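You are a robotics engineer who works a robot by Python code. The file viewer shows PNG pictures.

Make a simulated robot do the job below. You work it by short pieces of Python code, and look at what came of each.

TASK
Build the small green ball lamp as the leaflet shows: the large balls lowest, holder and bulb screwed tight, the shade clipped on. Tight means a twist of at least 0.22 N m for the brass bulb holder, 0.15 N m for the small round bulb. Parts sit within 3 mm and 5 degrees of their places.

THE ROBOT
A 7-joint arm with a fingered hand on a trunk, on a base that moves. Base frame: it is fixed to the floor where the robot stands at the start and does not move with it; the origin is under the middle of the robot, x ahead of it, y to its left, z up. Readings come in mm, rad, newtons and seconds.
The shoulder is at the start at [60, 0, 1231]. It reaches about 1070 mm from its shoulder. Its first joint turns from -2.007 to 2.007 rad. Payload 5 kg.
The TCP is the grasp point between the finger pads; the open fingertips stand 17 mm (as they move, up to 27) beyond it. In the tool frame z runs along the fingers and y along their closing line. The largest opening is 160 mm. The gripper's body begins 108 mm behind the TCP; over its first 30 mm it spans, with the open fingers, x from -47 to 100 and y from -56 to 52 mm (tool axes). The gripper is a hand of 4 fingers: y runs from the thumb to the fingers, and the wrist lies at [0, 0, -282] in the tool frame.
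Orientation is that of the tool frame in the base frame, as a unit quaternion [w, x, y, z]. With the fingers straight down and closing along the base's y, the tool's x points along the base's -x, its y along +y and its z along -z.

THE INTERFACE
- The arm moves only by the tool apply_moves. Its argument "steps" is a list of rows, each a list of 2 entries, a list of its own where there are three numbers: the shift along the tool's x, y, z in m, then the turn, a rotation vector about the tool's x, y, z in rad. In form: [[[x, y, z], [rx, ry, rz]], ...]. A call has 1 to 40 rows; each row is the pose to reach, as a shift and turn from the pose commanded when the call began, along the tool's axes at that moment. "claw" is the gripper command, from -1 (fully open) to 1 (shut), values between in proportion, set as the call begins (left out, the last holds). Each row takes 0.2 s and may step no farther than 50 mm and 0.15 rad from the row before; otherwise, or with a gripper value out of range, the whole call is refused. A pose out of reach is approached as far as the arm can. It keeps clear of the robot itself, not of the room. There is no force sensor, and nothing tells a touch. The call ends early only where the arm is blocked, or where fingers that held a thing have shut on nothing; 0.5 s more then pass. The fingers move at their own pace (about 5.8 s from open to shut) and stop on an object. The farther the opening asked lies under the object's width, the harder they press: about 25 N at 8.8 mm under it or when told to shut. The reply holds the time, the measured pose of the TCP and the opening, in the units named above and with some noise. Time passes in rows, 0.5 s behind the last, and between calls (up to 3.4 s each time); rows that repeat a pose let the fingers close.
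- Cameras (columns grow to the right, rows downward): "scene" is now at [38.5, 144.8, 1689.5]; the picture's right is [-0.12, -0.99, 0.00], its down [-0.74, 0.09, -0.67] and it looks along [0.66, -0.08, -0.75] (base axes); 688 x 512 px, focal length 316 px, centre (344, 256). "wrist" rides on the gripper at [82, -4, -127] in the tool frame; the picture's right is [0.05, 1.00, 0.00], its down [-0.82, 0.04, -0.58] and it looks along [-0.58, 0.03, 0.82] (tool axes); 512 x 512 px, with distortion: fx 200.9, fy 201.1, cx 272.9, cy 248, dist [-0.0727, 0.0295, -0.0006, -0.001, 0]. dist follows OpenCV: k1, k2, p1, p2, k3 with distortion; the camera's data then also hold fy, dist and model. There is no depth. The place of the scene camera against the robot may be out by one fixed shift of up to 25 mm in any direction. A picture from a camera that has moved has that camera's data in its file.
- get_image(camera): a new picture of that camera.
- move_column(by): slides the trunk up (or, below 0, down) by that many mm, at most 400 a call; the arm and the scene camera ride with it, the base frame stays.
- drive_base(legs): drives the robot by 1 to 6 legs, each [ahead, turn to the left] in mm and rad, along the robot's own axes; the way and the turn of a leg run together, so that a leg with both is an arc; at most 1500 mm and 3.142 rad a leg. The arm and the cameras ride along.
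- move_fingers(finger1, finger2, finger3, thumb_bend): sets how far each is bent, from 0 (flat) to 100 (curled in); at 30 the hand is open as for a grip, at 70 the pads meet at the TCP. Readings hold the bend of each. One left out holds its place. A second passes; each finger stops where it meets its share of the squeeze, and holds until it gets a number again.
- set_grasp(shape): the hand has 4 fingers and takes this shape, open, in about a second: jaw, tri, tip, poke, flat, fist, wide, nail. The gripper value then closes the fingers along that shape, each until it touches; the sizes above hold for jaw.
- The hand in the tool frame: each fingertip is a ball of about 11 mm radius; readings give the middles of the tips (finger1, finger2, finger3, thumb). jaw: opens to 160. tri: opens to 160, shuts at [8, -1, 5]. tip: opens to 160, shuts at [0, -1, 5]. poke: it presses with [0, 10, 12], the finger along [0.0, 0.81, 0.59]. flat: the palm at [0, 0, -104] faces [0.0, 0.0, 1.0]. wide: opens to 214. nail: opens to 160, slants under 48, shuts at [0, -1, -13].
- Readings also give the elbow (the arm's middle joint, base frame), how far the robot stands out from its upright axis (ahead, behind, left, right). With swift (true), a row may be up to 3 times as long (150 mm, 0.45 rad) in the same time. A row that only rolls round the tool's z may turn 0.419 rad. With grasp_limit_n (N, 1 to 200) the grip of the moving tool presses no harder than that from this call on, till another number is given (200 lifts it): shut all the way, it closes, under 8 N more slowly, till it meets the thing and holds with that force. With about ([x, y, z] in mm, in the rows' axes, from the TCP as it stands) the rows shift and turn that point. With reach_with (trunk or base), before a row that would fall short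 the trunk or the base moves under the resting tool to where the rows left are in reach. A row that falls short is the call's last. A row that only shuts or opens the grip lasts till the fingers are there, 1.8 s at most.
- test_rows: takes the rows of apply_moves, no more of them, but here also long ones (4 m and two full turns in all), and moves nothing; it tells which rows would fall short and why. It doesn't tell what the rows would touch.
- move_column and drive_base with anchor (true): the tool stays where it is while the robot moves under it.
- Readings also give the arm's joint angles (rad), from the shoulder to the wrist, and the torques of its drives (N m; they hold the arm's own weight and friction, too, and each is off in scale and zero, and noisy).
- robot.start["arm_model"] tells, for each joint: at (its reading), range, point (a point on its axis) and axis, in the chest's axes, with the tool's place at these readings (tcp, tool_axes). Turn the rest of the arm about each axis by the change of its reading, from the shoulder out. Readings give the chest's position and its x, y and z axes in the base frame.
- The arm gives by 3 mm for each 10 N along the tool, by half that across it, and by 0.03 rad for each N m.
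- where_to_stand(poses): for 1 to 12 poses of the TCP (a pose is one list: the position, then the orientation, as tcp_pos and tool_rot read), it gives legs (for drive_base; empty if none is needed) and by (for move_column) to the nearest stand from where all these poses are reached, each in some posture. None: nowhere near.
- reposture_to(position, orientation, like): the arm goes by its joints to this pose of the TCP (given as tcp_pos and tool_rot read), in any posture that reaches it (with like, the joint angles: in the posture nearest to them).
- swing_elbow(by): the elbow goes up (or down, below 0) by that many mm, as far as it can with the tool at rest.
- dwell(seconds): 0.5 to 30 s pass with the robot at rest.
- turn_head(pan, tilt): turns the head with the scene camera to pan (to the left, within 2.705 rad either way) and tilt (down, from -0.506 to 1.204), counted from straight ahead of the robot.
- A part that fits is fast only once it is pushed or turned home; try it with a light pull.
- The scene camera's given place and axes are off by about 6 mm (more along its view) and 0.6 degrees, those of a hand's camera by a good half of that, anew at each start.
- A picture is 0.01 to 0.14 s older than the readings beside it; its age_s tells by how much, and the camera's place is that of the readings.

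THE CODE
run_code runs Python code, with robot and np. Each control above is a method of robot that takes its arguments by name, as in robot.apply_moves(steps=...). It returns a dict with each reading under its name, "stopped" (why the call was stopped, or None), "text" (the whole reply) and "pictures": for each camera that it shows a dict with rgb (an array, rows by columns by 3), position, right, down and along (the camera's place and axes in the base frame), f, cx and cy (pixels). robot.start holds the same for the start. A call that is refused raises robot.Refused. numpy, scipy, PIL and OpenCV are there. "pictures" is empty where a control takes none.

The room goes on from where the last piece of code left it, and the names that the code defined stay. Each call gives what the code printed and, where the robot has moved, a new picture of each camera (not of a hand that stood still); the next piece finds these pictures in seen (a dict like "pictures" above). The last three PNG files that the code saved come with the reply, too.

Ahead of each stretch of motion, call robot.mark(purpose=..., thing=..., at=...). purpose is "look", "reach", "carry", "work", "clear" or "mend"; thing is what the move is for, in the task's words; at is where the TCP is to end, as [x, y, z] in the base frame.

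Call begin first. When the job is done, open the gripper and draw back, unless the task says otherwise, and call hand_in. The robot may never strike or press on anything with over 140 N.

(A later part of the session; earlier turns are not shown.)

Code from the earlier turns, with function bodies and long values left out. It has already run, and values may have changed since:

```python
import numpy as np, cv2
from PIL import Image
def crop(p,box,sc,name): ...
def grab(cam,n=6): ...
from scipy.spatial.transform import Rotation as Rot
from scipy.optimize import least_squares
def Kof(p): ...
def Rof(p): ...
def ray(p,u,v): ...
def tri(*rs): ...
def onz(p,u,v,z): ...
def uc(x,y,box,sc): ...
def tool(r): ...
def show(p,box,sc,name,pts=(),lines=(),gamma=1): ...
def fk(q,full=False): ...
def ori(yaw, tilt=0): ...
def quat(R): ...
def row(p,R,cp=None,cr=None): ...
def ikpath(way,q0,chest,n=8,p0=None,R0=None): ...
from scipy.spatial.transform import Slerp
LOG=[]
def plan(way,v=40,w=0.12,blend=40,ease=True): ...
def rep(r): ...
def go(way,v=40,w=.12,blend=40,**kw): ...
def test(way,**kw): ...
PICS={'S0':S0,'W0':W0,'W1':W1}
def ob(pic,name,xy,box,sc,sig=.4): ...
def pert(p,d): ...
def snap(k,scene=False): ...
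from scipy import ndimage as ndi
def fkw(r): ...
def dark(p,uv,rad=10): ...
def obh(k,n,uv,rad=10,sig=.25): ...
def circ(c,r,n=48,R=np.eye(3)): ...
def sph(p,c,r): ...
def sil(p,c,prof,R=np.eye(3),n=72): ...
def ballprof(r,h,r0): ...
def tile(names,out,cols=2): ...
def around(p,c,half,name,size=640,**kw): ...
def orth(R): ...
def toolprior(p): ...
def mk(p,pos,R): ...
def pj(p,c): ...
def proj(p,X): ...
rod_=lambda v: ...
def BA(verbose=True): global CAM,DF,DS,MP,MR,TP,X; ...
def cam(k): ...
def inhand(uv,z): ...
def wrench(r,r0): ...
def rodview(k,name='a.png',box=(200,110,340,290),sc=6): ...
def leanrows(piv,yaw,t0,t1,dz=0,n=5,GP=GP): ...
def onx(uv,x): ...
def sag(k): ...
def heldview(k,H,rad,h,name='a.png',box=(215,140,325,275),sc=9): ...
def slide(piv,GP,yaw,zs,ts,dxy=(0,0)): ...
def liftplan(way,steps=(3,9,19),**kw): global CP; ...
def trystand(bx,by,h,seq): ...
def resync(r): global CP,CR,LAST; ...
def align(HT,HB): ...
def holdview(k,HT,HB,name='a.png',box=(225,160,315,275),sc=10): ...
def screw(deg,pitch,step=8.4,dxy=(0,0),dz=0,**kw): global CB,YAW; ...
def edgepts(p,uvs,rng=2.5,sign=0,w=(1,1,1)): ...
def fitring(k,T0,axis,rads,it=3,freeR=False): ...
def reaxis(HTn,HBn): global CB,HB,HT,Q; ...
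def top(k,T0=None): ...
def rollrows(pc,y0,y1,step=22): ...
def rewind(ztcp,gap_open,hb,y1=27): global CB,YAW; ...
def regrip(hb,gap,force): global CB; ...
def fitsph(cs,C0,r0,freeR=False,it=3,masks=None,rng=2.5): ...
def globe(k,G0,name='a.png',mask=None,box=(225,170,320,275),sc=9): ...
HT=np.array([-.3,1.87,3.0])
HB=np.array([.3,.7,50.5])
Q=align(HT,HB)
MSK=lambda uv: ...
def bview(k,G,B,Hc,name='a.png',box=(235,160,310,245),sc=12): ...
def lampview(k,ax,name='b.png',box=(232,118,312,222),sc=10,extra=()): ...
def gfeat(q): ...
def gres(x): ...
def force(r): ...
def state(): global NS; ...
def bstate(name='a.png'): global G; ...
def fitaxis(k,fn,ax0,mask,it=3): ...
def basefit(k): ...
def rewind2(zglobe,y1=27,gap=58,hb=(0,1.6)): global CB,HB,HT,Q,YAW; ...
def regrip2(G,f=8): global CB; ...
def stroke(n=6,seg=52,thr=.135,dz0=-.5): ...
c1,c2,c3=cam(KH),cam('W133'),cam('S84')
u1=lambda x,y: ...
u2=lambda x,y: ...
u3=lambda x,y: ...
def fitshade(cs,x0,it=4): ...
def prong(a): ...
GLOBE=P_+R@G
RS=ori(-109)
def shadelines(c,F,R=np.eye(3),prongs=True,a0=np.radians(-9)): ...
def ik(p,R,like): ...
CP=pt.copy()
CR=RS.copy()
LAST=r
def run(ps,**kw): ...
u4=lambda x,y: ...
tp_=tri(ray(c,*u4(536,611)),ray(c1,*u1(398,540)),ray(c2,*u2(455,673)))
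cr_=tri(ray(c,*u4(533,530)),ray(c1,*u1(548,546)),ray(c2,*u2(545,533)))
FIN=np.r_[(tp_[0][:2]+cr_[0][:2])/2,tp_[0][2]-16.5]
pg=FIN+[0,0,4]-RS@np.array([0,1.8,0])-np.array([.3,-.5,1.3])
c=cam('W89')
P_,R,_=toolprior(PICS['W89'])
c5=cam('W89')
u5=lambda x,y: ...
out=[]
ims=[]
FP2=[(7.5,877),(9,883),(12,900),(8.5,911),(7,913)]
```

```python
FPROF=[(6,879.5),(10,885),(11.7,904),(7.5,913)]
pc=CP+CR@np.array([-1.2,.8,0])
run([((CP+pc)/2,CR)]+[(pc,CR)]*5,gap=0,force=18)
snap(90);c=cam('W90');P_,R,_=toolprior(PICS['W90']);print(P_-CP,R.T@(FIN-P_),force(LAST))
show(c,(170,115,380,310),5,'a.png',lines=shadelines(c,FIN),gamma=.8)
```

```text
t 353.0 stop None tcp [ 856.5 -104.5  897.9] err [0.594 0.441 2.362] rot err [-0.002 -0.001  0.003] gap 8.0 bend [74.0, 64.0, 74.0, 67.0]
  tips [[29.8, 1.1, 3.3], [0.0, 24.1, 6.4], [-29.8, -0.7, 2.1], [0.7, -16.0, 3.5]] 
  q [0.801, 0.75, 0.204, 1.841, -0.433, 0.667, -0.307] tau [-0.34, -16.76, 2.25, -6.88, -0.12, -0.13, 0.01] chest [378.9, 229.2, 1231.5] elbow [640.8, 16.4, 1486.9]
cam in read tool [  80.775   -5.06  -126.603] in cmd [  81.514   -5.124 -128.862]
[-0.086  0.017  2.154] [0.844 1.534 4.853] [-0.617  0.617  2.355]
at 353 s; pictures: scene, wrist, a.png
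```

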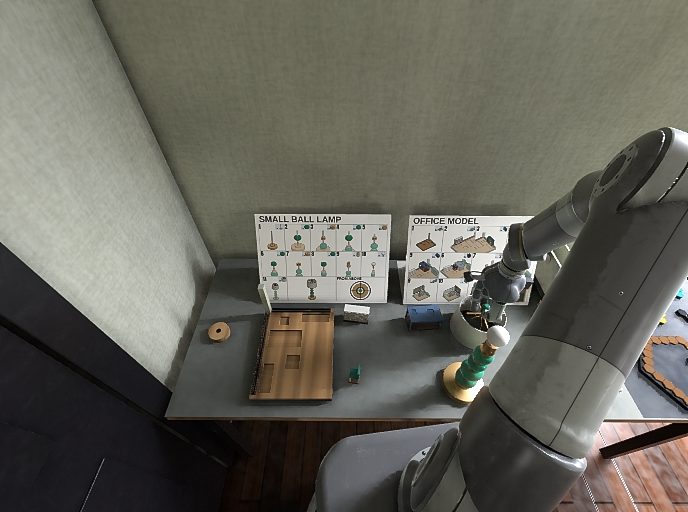

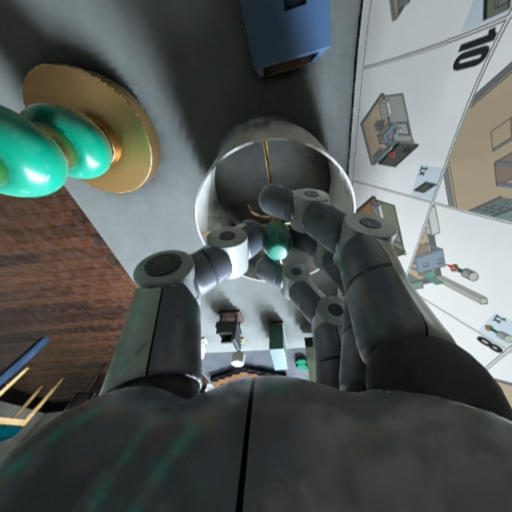

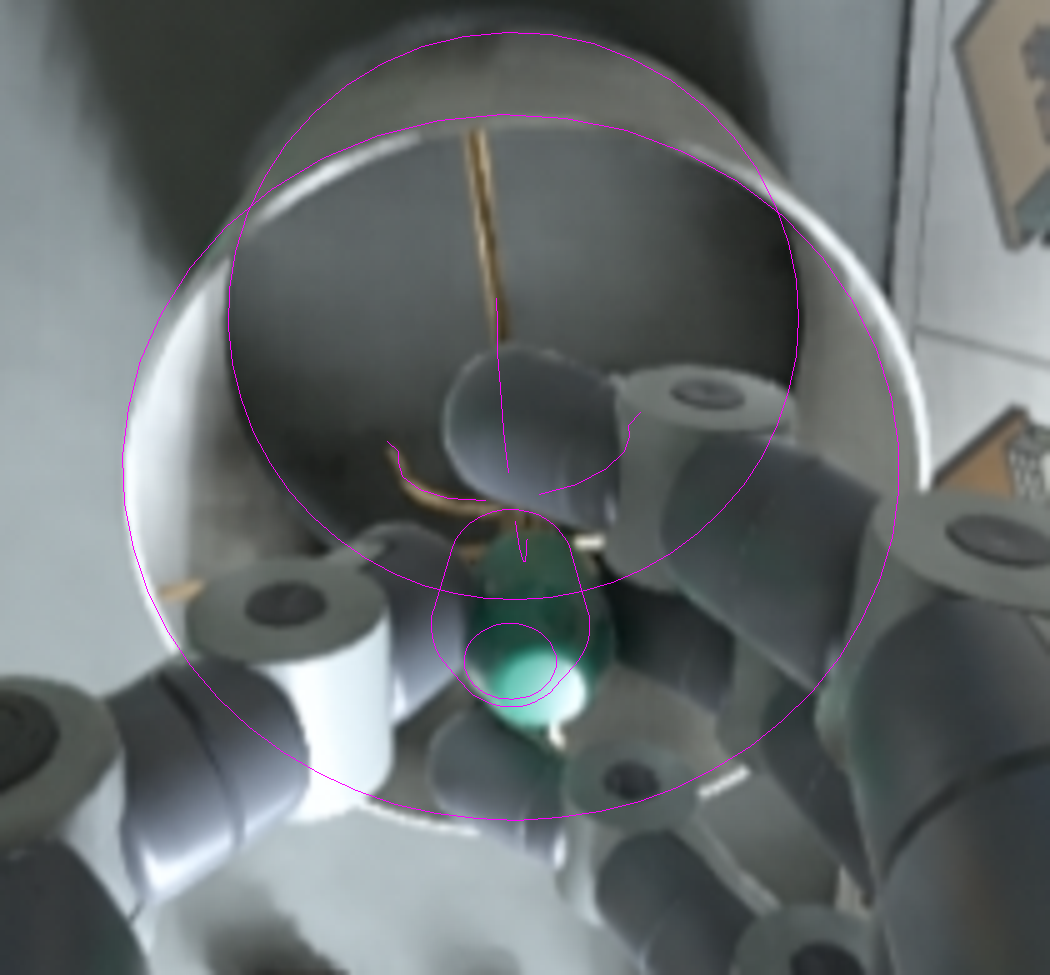

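```python
def ridgepts(p,uvs,rng=4):
    im=ndi.gaussian_filter(np.asarray(p['rgb'],float).mean(2),.5);out=[]
    t=np.gradient(uvs,axis=0);n=np.c_[t[:,1],-t[:,0]];n/=np.linalg.norm(n,axis=1)[:,None];s_=np.arange(-rng,rng+.01,.125)
    for uv,nn in zip(uvs,n):
        q=uv+s_[:,None]*nn;v=ndi.map_coordinates(im,[q[:,1],q[:,0]],order=1);i=v.argmax()
        out.append((*q[i],*nn,max(0,v[i]-max(v[0],v[-1]))))
    return np.array(out)
p89=mk(PICS['W89'],MP,MR);p90=mk(PICS['W90'],MP,MR)
show(p89,(185,112,365,292),6,'a.png',gamma=.7);show(p90,(185,112,365,292),6,'b.png',gamma=.7)
```

```text
at 353 s; pictures: a.png, b.png
```

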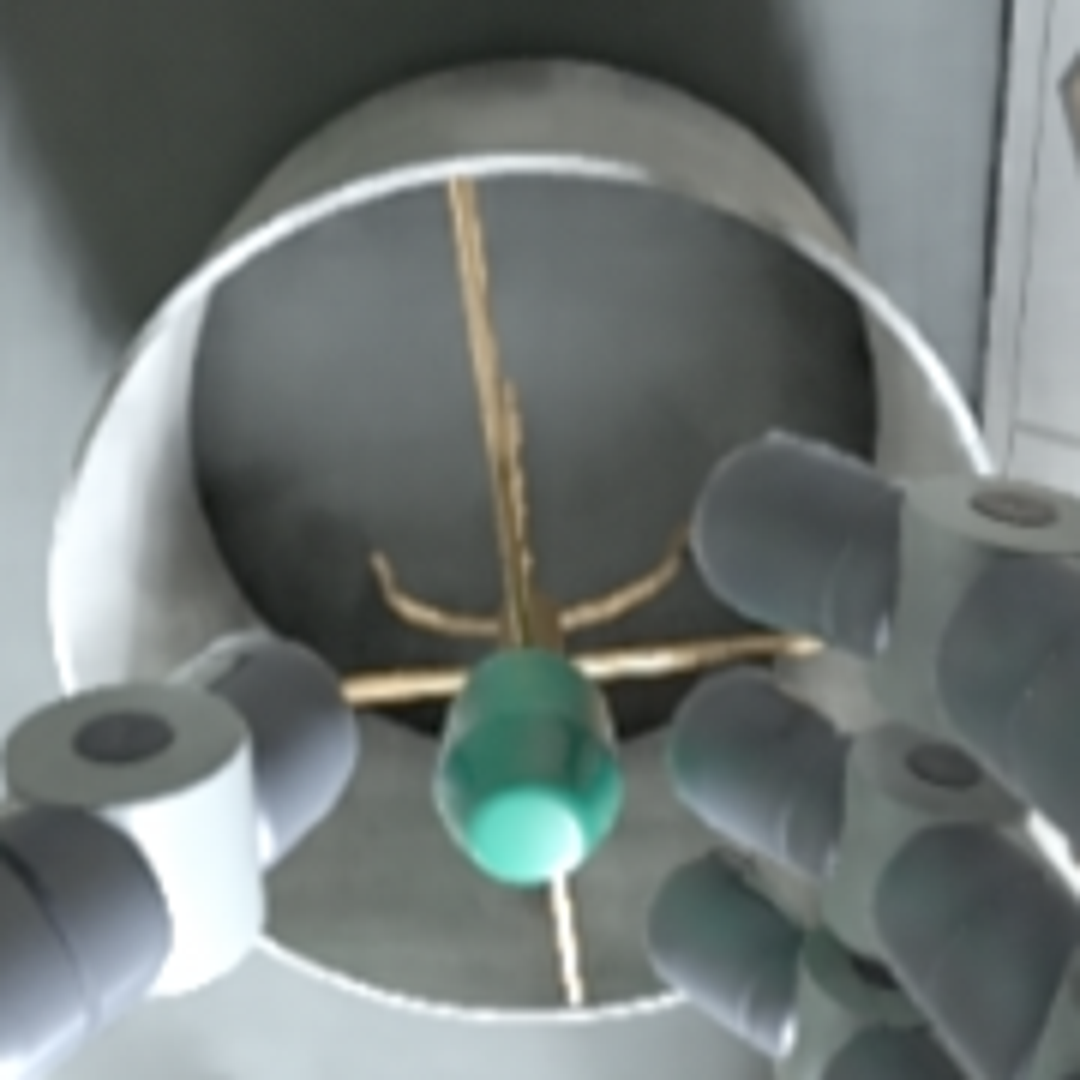

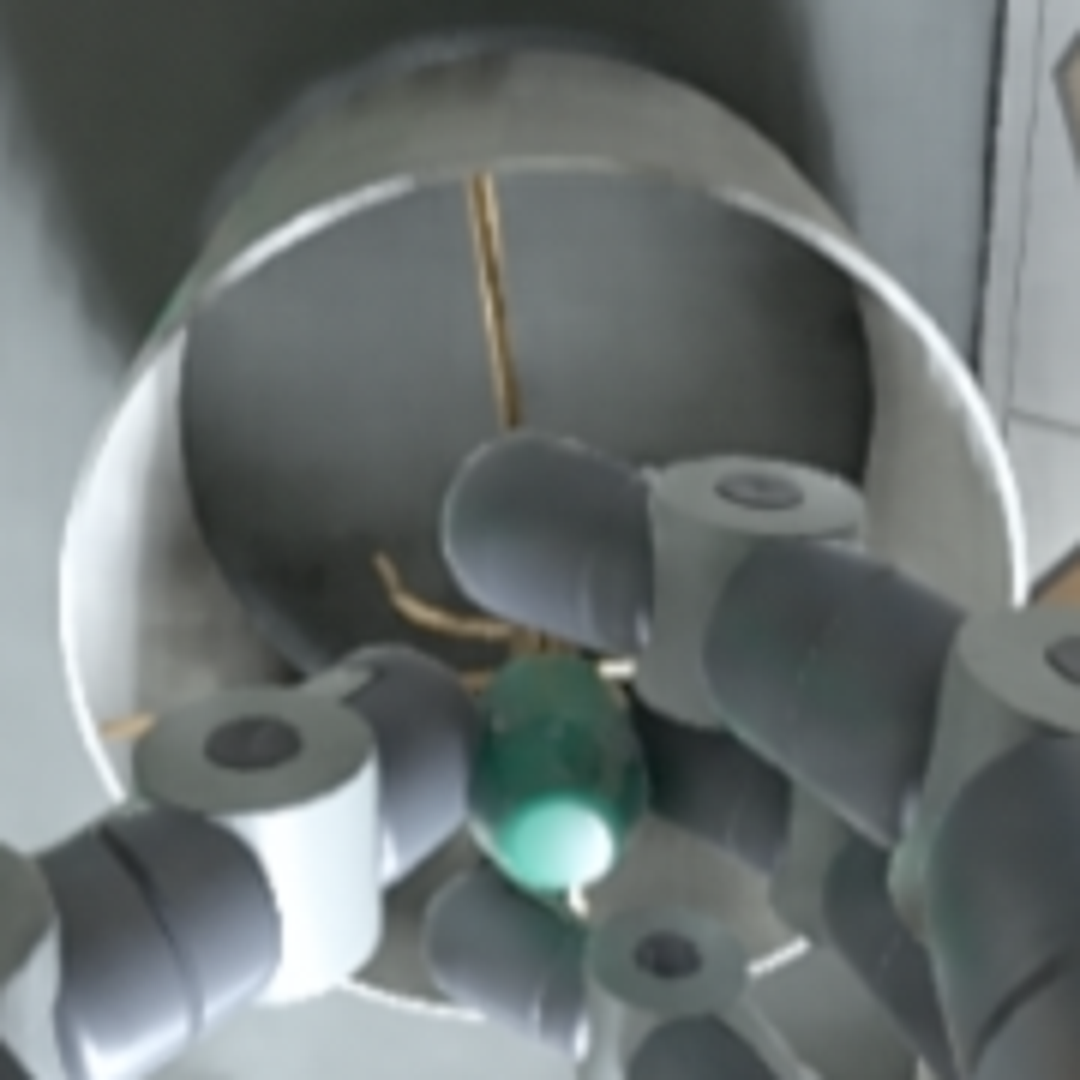

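```python
U=lambda L,box=(185,112),sc=6:np.array([uc(x,y,box,sc) for x,y in L])
O89=dict(rim=U([(530,164),(400,181),(300,219),(230,263),(640,175),(800,243),(900,328),(975,455),(55,600),(65,680),(300,960),(400,998),(560,1017),(670,1000)]),bi=U([(193,400),(200,490),(235,585),(877,400),(865,310),(400,730),(650,732)]),bo=U([(535,57),(400,85),(700,98),(300,152),(790,168)]),top=U([(526,833)]))
O90=dict(rim=U([(550,164),(400,185),(300,229),(220,283),(750,203),(850,263),(950,375),(1010,510),(1020,590),(67,600),(80,710),(115,795),(360,985),(470,1016),(780,958)]),bi=U([(182,400),(195,520),(240,612),(300,675),(875,400),(862,300)]),bo=U([(540,48),(700,90),(790,162)]),top=U([(558,842)]))
def curve_d(p,L,pts):
    uv=proj(p,L);a=uv[:-1];t=np.diff(uv,axis=0);t/=np.linalg.norm(t,axis=1)[:,None];m=(uv[1:]+a)/2;o=[]
    for q in pts:
        i=np.linalg.norm(m-q,axis=1).argmin();d=q-a[i];o.append(d[0]*t[i,1]-d[1]*t[i,0])
    return np.array(o)
def sres(p,O,x,m):
    F=x[:3];R=Rot.from_rotvec([x[3],x[4],0]).as_matrix();a=R[:,2]
    return np.r_[curve_d(p,circ(F+a*m[0],m[1],120,R),O['rim']),curve_d(p,circ(F+a*112,m[2],120,R),O['bi']),curve_d(p,circ(F+a*112,m[3],120,R),O['bo']),2*(proj(p,F-a*17)[0]-O['top'][0])]
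P9,R9,_=toolprior(PICS['W89']);dn=R9.T@np.array([0,0,-1.])
o=least_squares(lambda y:np.r_[sres(p89,O89,y[:5],y[5:]),(y[2]-3.7)/.5,(y[3]+dn[1])/.003,(y[4]-dn[0])/.003],np.r_[-1.5,2.3,3.7,0,0,19,66,70,72]);SM=o.x[5:];print(o.x,np.std(o.fun),dn)
o=least_squares(lambda y:sres(p90,O90,y,SM),o.x[:5]);SX=o.x;print(o.x,np.degrees(o.x[3:]),np.std(o.fun))
def slines(p,x):
    F=x[:3];R=Rot.from_rotvec([x[3],x[4],0]).as_matrix();a=R[:,2]
    return [circ(F+a*SM[0],SM[1],90,R),circ(F+a*112,SM[2],90,R),circ(F+a*112,SM[3],90,R),circ(F-a*17,7.5,40,R)]
show(p90,(185,112,365,292),5,'b.png',gamma=.7,lines=slines(p90,SX))
```

```text
[-0.98   2.361  3.72  -0.006  0.003 19.199 65.975 70.357 72.075] 0.35883460788904337 [0.003 0.004 1.   ]
[-0.787  5.336  2.155  0.029  0.015] [1.681 0.841] 0.4440124629549871
at 353 s; pictures: b.png
```

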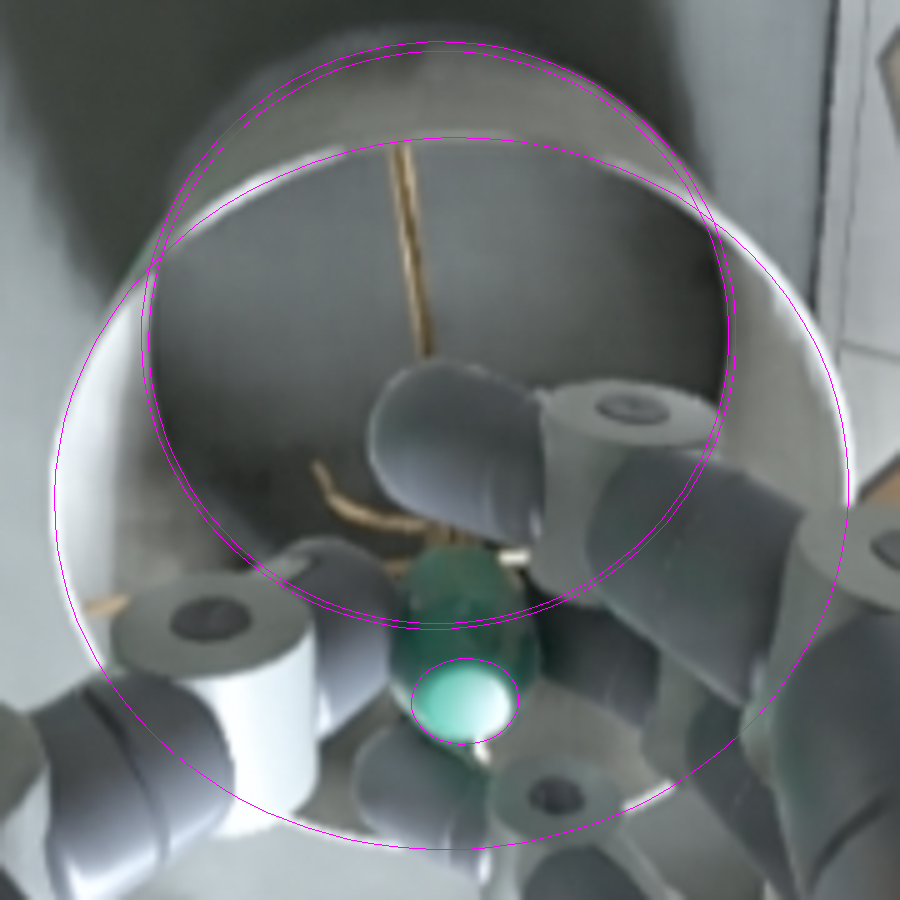

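```python
robot.mark(purpose='carry',thing='shade',at=[696,2,1124])
z0=LAST['chest position'][2]
r=robot.move_column(by=140);CP=CP+[0,0,140];LAST=r;LOG.append((CP.copy(),CR.copy(),r));rep(r);print(r['stopped'],r['chest position'][2]-z0)
assert abs(r['chest position'][2]-z0-140)<3
snap(91);p91=mk(PICS['W91'],MP,MR);show(p91,(185,112,365,292),6,'a.png',gamma=.7,lines=slines(p91,SX));print(force(r))
```

```text
t 355.3 stop None tcp [ 856.9 -105.3 1035.6] err [ 0.994 -0.359  0.062] rot err [0.002 0.004 0.003] gap 6.5 bend [74.0, 63.0, 74.0, 68.0]
  tips [[29.8, 1.1, 3.3], [0.2, 23.5, 7.7], [-29.8, -0.7, 2.1], [-0.4, -15.0, 3.5]] 
  q [0.803, 0.754, 0.208, 1.838, -0.44, 0.672, -0.304] tau [-0.1, -17.92, 2.92, -6.69, -0.11, 0.19, -0.01] chest [378.5, 228.6, 1370.8] elbow [638.2, 13.5, 1628.5]
None 139.29999999999995
cam in read tool [  81.958   -6.149 -126.917] in cmd [  81.833   -4.811 -127.062]
[ 0.39  -0.241 -0.585]
at 355 s; pictures: scene, wrist, a.png
```

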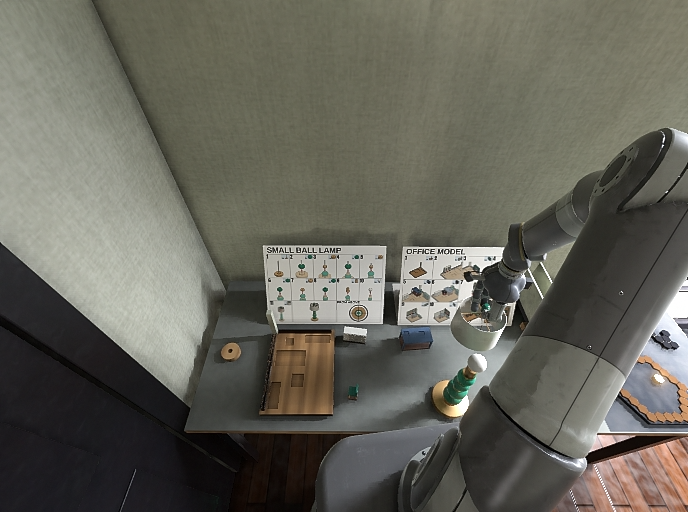

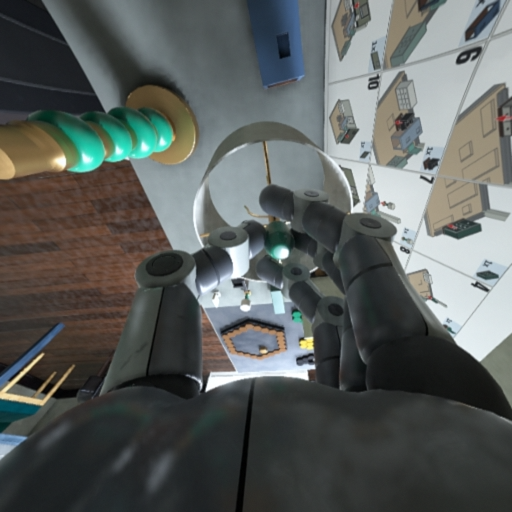

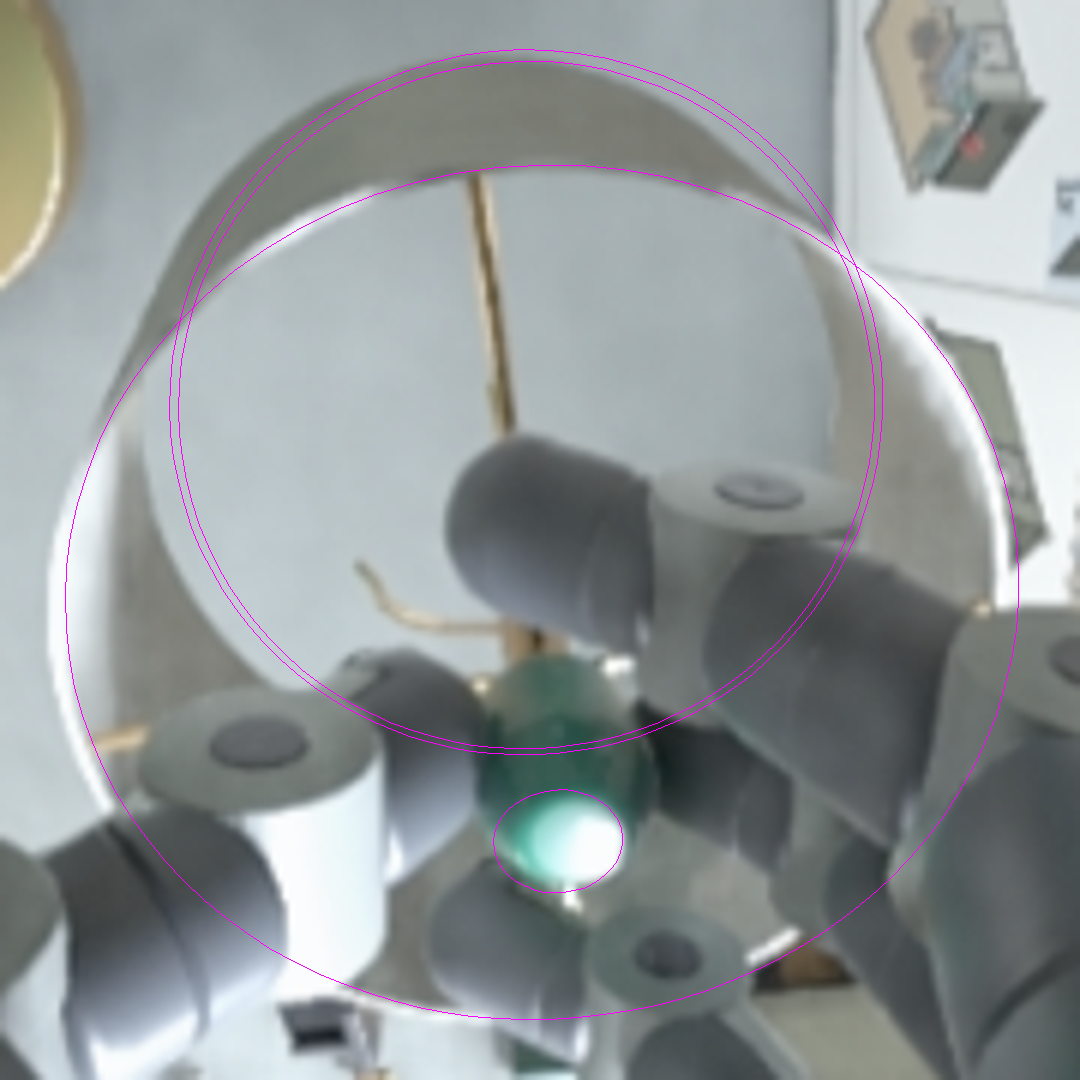

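```python
O91=dict(rim=U([(350,205),(280,240),(220,288),(53,620),(65,710),(105,805),(355,993),(470,1018),(772,947),(1002,560),(975,440),(920,340)]),bi=U([(142,420),(155,520),(200,618),(262,685),(838,400),(828,310),(830,480)]),bo=U([(500,57),(600,72),(700,115),(400,70),(300,113),(220,182)]),top=U([(568,838)]))
o=least_squares(lambda y:sres(p91,O91,y,SM),SX);SX=o.x;print(o.x,np.degrees(o.x[3:]),np.std(o.fun))
show(p91,(185,112,365,292),5,'b.png',gamma=.7,lines=slines(p91,SX))
def saxis(x):
    a=Rot.from_rotvec([x[3],x[4],0]).as_matrix()[:,2];return x[:3],x[:3]+a*61
reaxis(*saxis(SX));YAW=-109;RT=ori(YAW)@Q;print(HT,HB,GLOBE)
GL=np.array([700.6,0.,1061.])
ptop=GL+[0,0,22.5+51+16]-RT@HB-np.array([.8,-.3,1.5])
way=[(np.r_[CP[:2],ptop[2]+2],RT),(ptop,RT)]
test(way,v=30,blend=40);print(ptop)
A_=np.array(LAST['chest axes']).T;C_=np.array(LAST['chest position']);print(ik(ptop,RT,np.array([.8,.1,.2,2.2,-.3,.9,-.5])),ik(ptop-[0,0,95],RT,np.array([.8,.1,.2,2.2,-.3,.9,-.5])))
for p,R in plan(way,v=30,blend=40):
    b=p+R@(HT+(HB-HT)*112/61);print(b.round(0),(np.linalg.norm(b[:2]-GL[:2])-72).round(0),end='; ')
```

```text
[-0.862  5.702  2.71   0.089  0.003] [5.115 0.157] 0.600546707521662
[-0.862  5.702  2.71 ] [-0.695  0.263 63.467] [ 700.992    0.219 1061.117]
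every row is in reach
[ 694.485    3.049 1212.189]
[ 0.845 -0.039  0.132  2.449 -0.132  0.755 -0.66 ] [ 0.905  0.217  0.202  2.51  -0.129  0.389 -0.482]
[ 852. -104.  933.] 112.0; [ 854. -105.  962.] 114.0; [ 855. -105.  991.] 115.0; [ 857. -106. 1020.] 117.0; [ 859. -107. 1049.] 119.0; [ 858. -106. 1076.] 118.0; [ 849. -100. 1093.] 107.0; [ 830.  -87. 1100.] 84.0; [ 806.  -71. 1099.] 55.0; [ 782.  -55. 1099.] 26.0; [ 758.  -39. 1099.] -3.0; [ 734.  -22. 1098.] -32.0; [ 709.   -6. 1098.] -61.0; [ 700.    0. 1098.] -71.0;
at 355 s; pictures: scene, wrist, b.png
```

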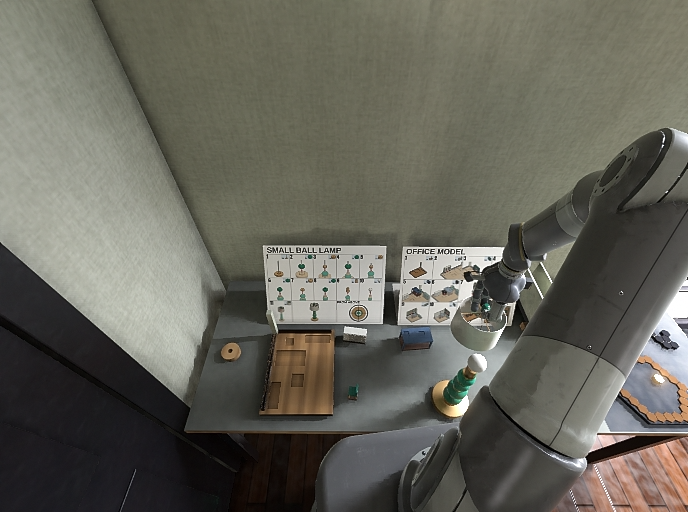

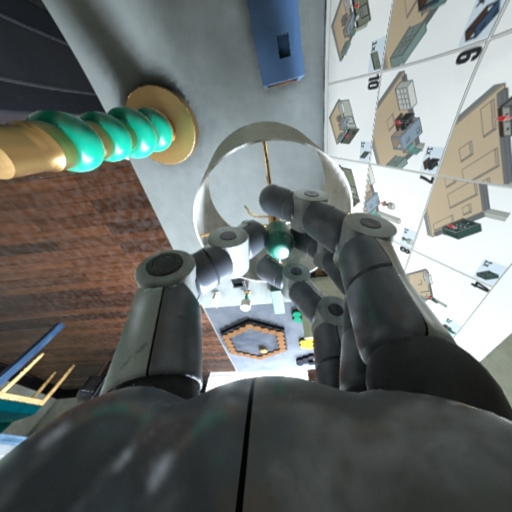

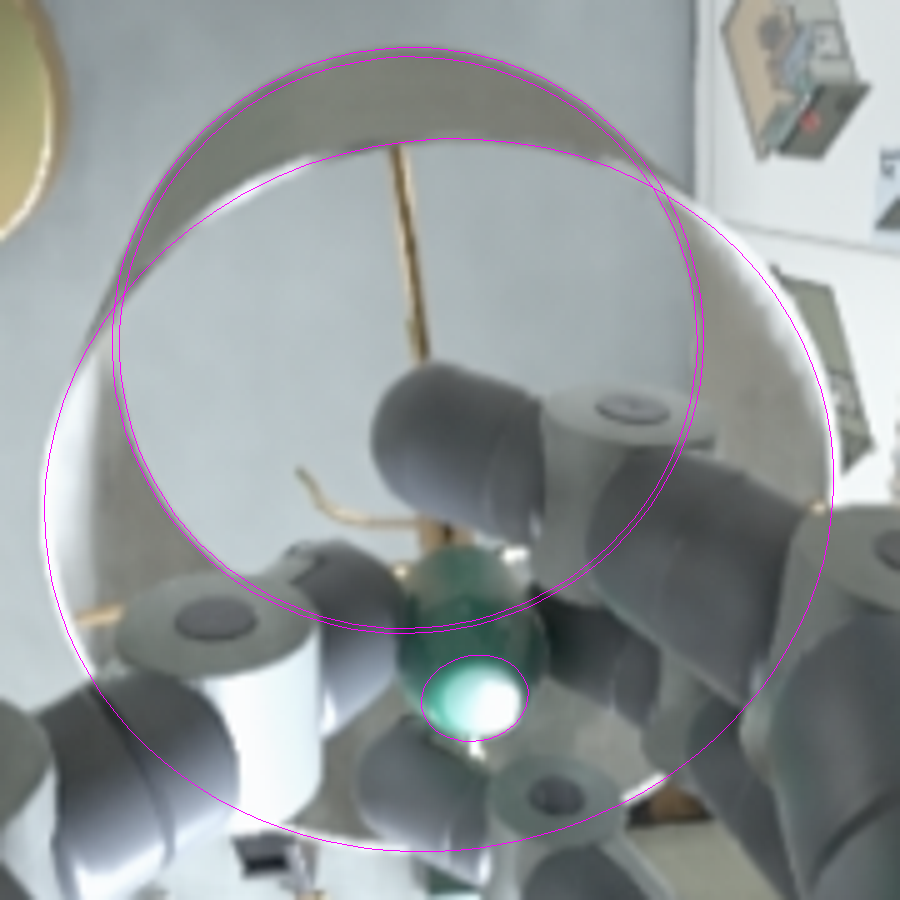

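```python
phov=GL+[0,0,42]-RT@HB-np.array([.8,-.3,2.5])
way=[(np.r_[CP[:2],ptop[2]+4],RT),(ptop+[0,0,2],RT),(phov,RT)]
test(way+[(phov-[0,0,56],RT)],v=30,blend=30)
go(way,v=30,blend=30)
snap(92,scene=True)
def sview(k,x,name='a.png',box=(185,112,365,292),sc=6):
    p=mk(PICS[k],MP,MR);P_,R,_=toolprior(PICS[k]);g=R.T@(GL-P_)
    show(p,box,sc,name,gamma=.8,lines=slines(p,x)+[sph(p,g,22.5)]);a,b=saxis(x);d=R@(a-b)/61
    print('clip centre',P_+R@b,'knob',P_+R@a,'lean deg',np.degrees(d[:2]),'globe in tool',g,'sag',P_-PICS[k]['CP'],'F',force(PICS[k]['r']))
sview('W92',SX)
```

```text
every row is in reach
t 358.9 stop None tcp [ 693.8    2.9 1165.8] err [-0.685 -0.149  2.111] rot err [-0.003  0.     0.004] gap 5.9 bend [74.0, 64.0, 74.0, 68.0]
  tips [[29.8, 1.1, 3.3], [-0.3, 23.3, 7.0], [-29.8, -0.7, 2.1], [0.4, -16.3, 4.1]] 
  q [0.984, 0.08, 0.278, 2.489, -0.126, 0.571, -0.578] tau [-0.83, -7.74, 0.05, -7.28, 0.0, -0.24, 0.04] chest [378.3, 228.9, 1370.9] elbow [485.4, 172.4, 1752.4]
cam in read tool [  81.77    -3.549 -125.455] in cmd [  81.647   -4.404 -127.435]
clip centre [ 699.168    0.011 1101.694] knob [ 699.251    0.129 1162.694] lean deg [0.078 0.11 ] globe in tool [ -0.041  -1.983 104.119] sag [-0.557 -0.188  1.196] F [-0.997  0.062  0.574]
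at 359 s; pictures: scene, wrist, a.png
```

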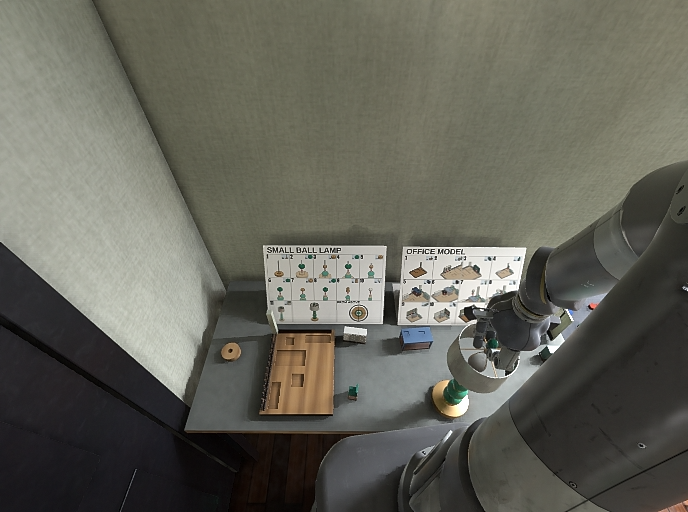

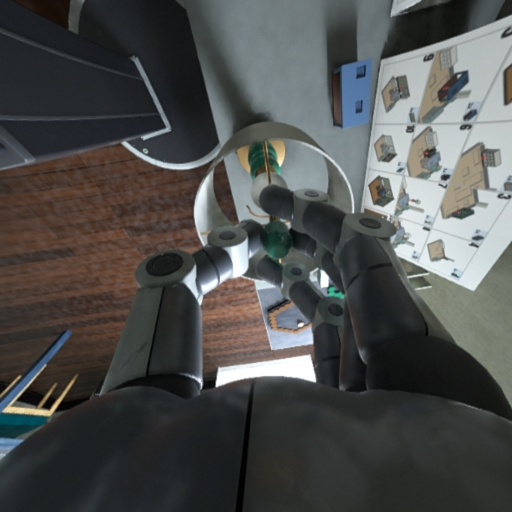

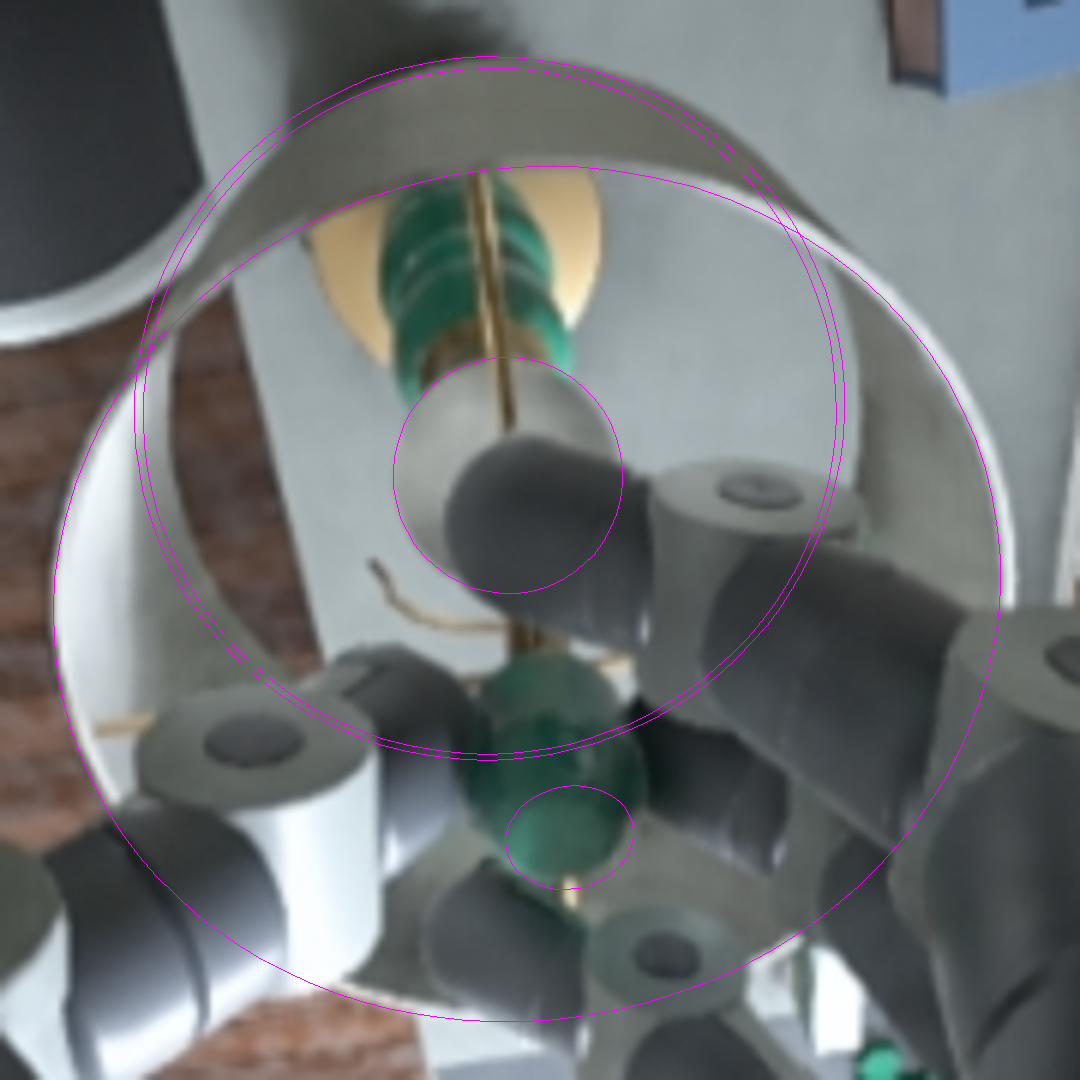

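```python
p92=mk(PICS['W92'],MP,MR)
O92=dict(rim=U([(550,163),(700,185),(800,230),(900,310),(970,420),(1008,570),(59,600),(73,710),(110,800),(355,988),(470,1016),(775,953),(85,470)]),bi=U([(168,410),(180,510),(225,610),(285,680),(859,400),(848,305),(853,480)]),bo=U([(520,55),(620,72),(720,117),(400,72),(300,127)]),top=U([(561,837)]))
o=least_squares(lambda y:sres(p92,O92,y,SM),SX);SX=o.x;print(o.x,np.degrees(o.x[3:]),np.std(o.fun))
snap(93);sview('W93',SX)
c=cam('W93');print(fitsph([c],GL,22.5,masks=[lambda uv:1.0*((uv[:,1]<184)|((uv[:,0]<258)&(uv[:,1]<205)))]))
```

```text
[-0.585  5.252  2.678  0.05   0.004] [2.888 0.212] 0.4230930910200296
cam in read tool [  81.77    -3.549 -125.455] in cmd [  81.647   -4.404 -127.435]
clip centre [ 701.093   -0.289 1101.729] knob [ 698.913    0.536 1162.685] lean deg [-2.047  0.775] globe in tool [ -0.041  -1.983 104.119] sag [-0.557 -0.188  1.196] F [-0.997  0.062  0.574]
(array([ 699.96 ,   -1.64 , 1055.637]), 22.5, np.float64(0.14))
at 359 s; pictures: a.png
```

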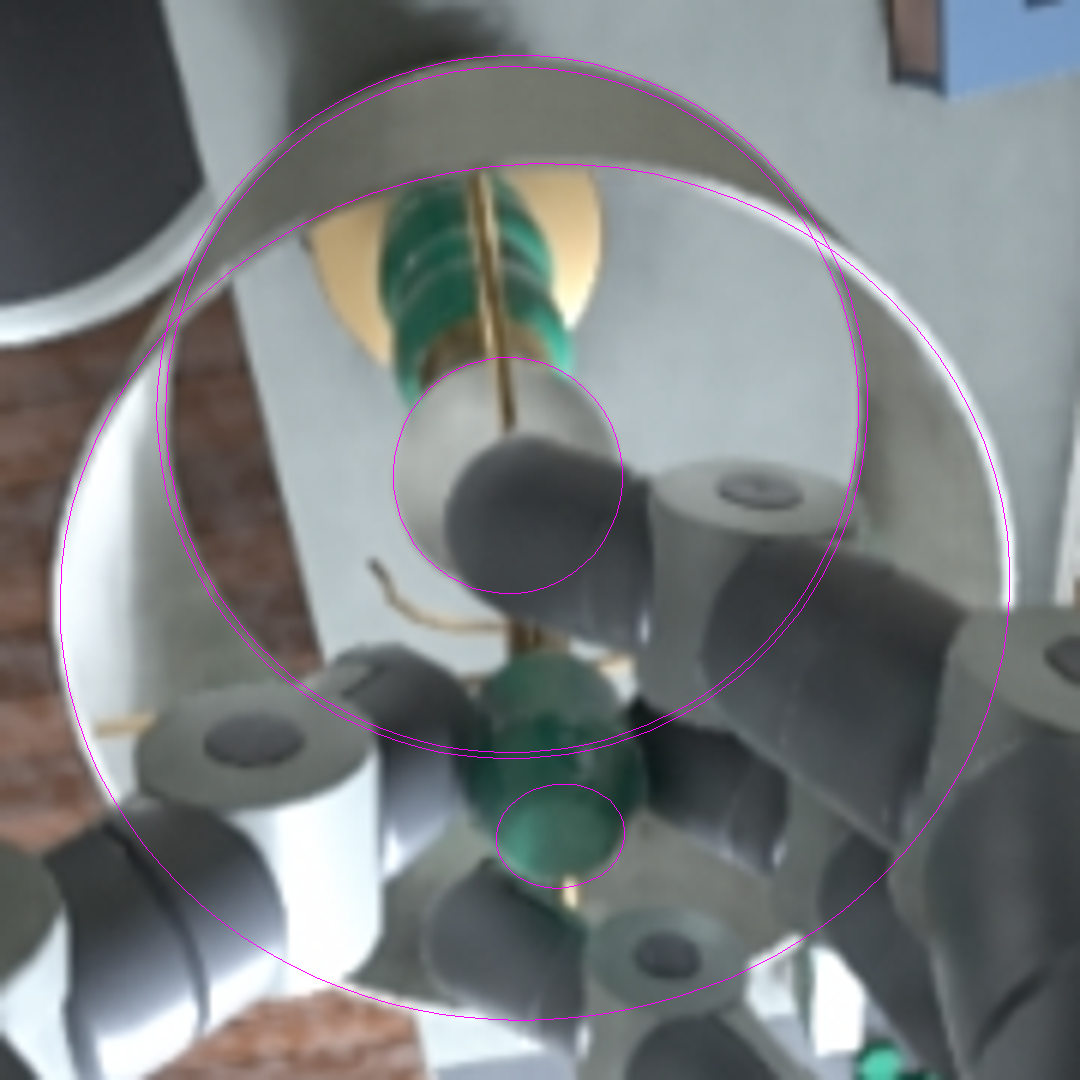

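```python
GL=np.array([700.3,0.1,1061.]);SS=np.array([0.,-.3,2.0])
reaxis(*saxis(SX));RT=ori(YAW)@Q
at=lambda h:(GL+[0,0,h]-RT@HB-SS,RT)
mid=Slerp([0,1],Rot.from_matrix(np.array([CR,RT])))(.5).as_matrix()
run([((CP+at(30)[0])/2,mid),at(27),at(19),at(13),at(9),at(6),at(4)],quiet=True)
k=state();sview(k,SX)
```

```text
W148 t 360.8 yaw -109 B [ 700.2    0.8 1065.2] sag [-0.1  0.4  2.2] F [-0.3  0.1  1.4] tau7 0.04 q [0.981, 0.208, 0.3, 2.477, -0.234, 0.485, -0.415] twist err 0.001 tips [[29.8, 1.1, 3.3], [-0.3, 23.3, 7.0], [-29.8, -0.7, 2.1], [0.4, -16.3, 4.1]]
clip centre [ 700.215    0.778 1065.168] knob [ 700.237    0.796 1126.168] lean deg [0.021 0.017] globe in tool [-0.957  2.27  67.78 ] sag [-0.066  0.39   2.169] F [-0.331  0.123  1.412]
at 361 s; pictures: scene, wrist, a.png
```

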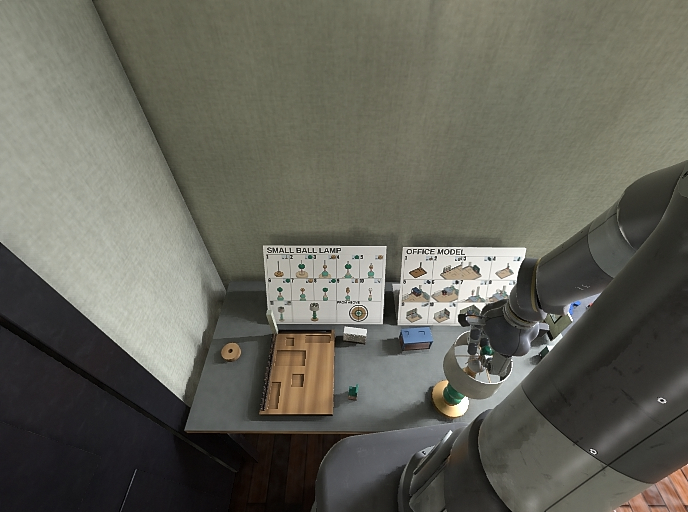

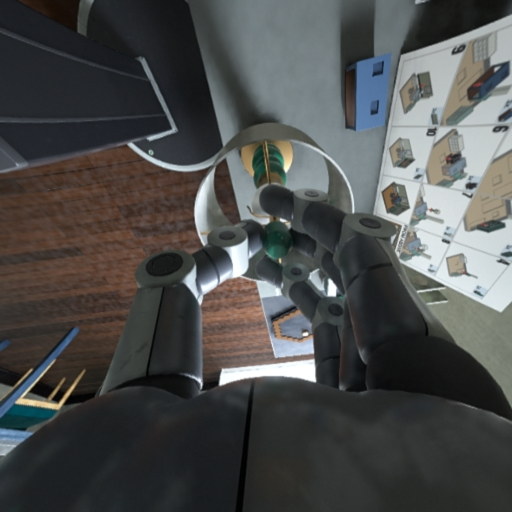

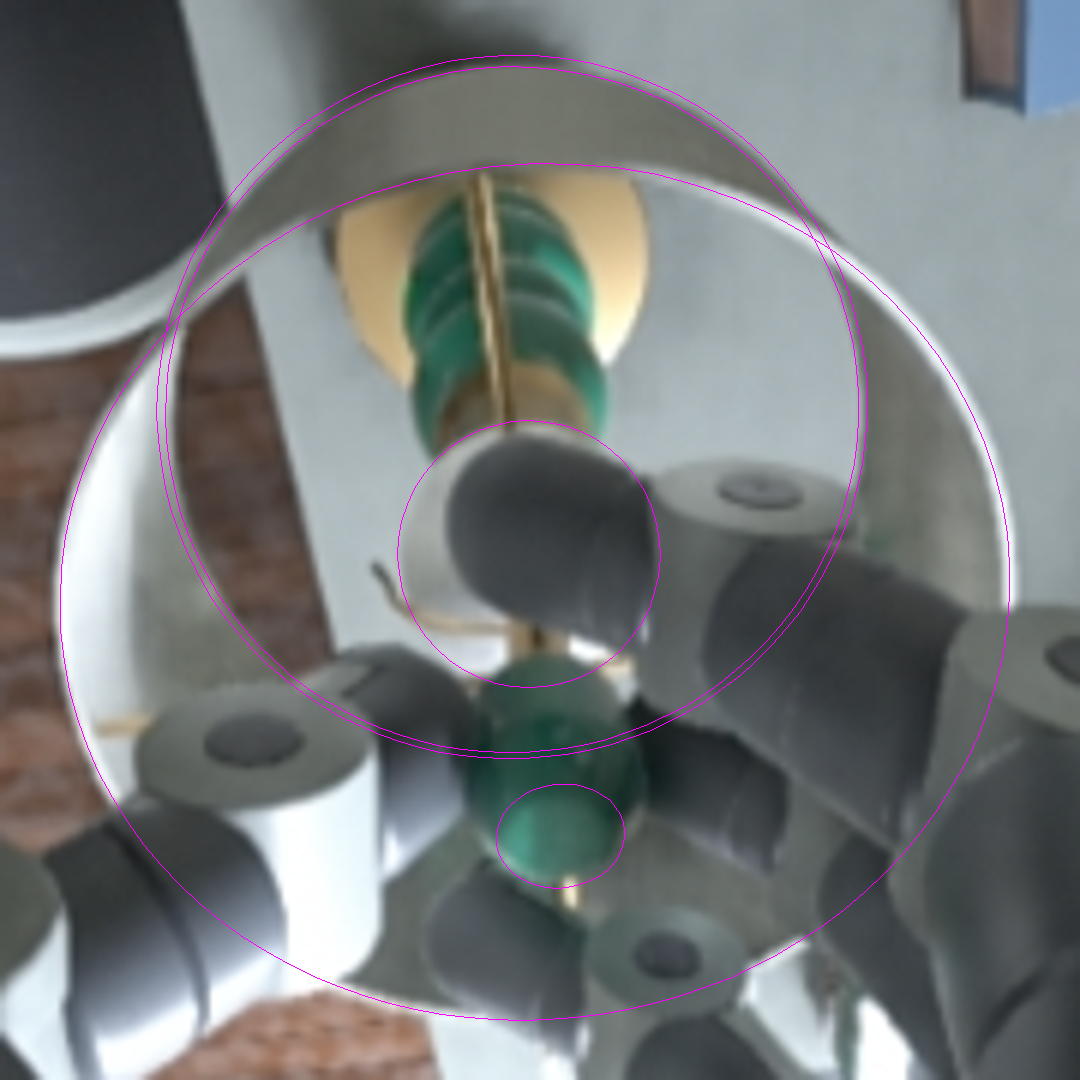

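```python
robot.mark(purpose='work',thing='shade',at=[696,2,1123])
SS=np.array([0.,0.1,2.0])
run([at(2.5),at(1),at(0),at(-1)],quiet=True);k=state();sview(k,SX,'a.png',sc=5)
if force(LAST)[2]<7:
    run([at(-2),at(-3),at(-4)],quiet=True);k=state();sview(k,SX,'b.png',sc=5)
```

```text
W149 t 361.7 yaw -109 B [ 700.4   -0.1 1062. ] sag [-0.1  0.   4. ] F [ 0.7 -0.   5.9] tau7 0.05 q [0.981, 0.218, 0.295, 2.478, -0.237, 0.471, -0.41] twist err 0.001 tips [[29.8, 1.1, 3.3], [-0.3, 23.3, 7.0], [-29.8, -0.7, 2.1], [0.4, -16.3, 4.1]]
clip centre [ 700.36    -0.128 1062.039] knob [ 700.253    0.026 1123.039] lean deg [-0.1    0.144] globe in tool [-0.158  1.993 64.63 ] sag [-0.054  0.026  4.024] F [ 0.745 -0.041  5.894]
W150 t 362.7 yaw -109 B [ 700.1   -0.  1061.6] sag [-0.4  0.2  6.6] F [ 0.   0.1 10.1] tau7 -0.03 q [0.977, 0.222, 0.293, 2.477, -0.239, 0.466, -0.405] twist err 0.002 tips [[29.8, 1.1, 3.3], [-0.2, 22.6, 6.3], [-29.8, -0.7, 2.1], [0.3, -15.1, 3.1]]
clip centre [ 700.088   -0.005 1061.624] knob [ 699.906    0.23  1122.624] lean deg [-0.171  0.221] globe in tool [-0.188  2.311 64.232] sag [-0.405  0.23   6.6  ] F [ 0.027  0.1   10.146]
at 363 s; pictures: scene, wrist, a.png, b.png
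```

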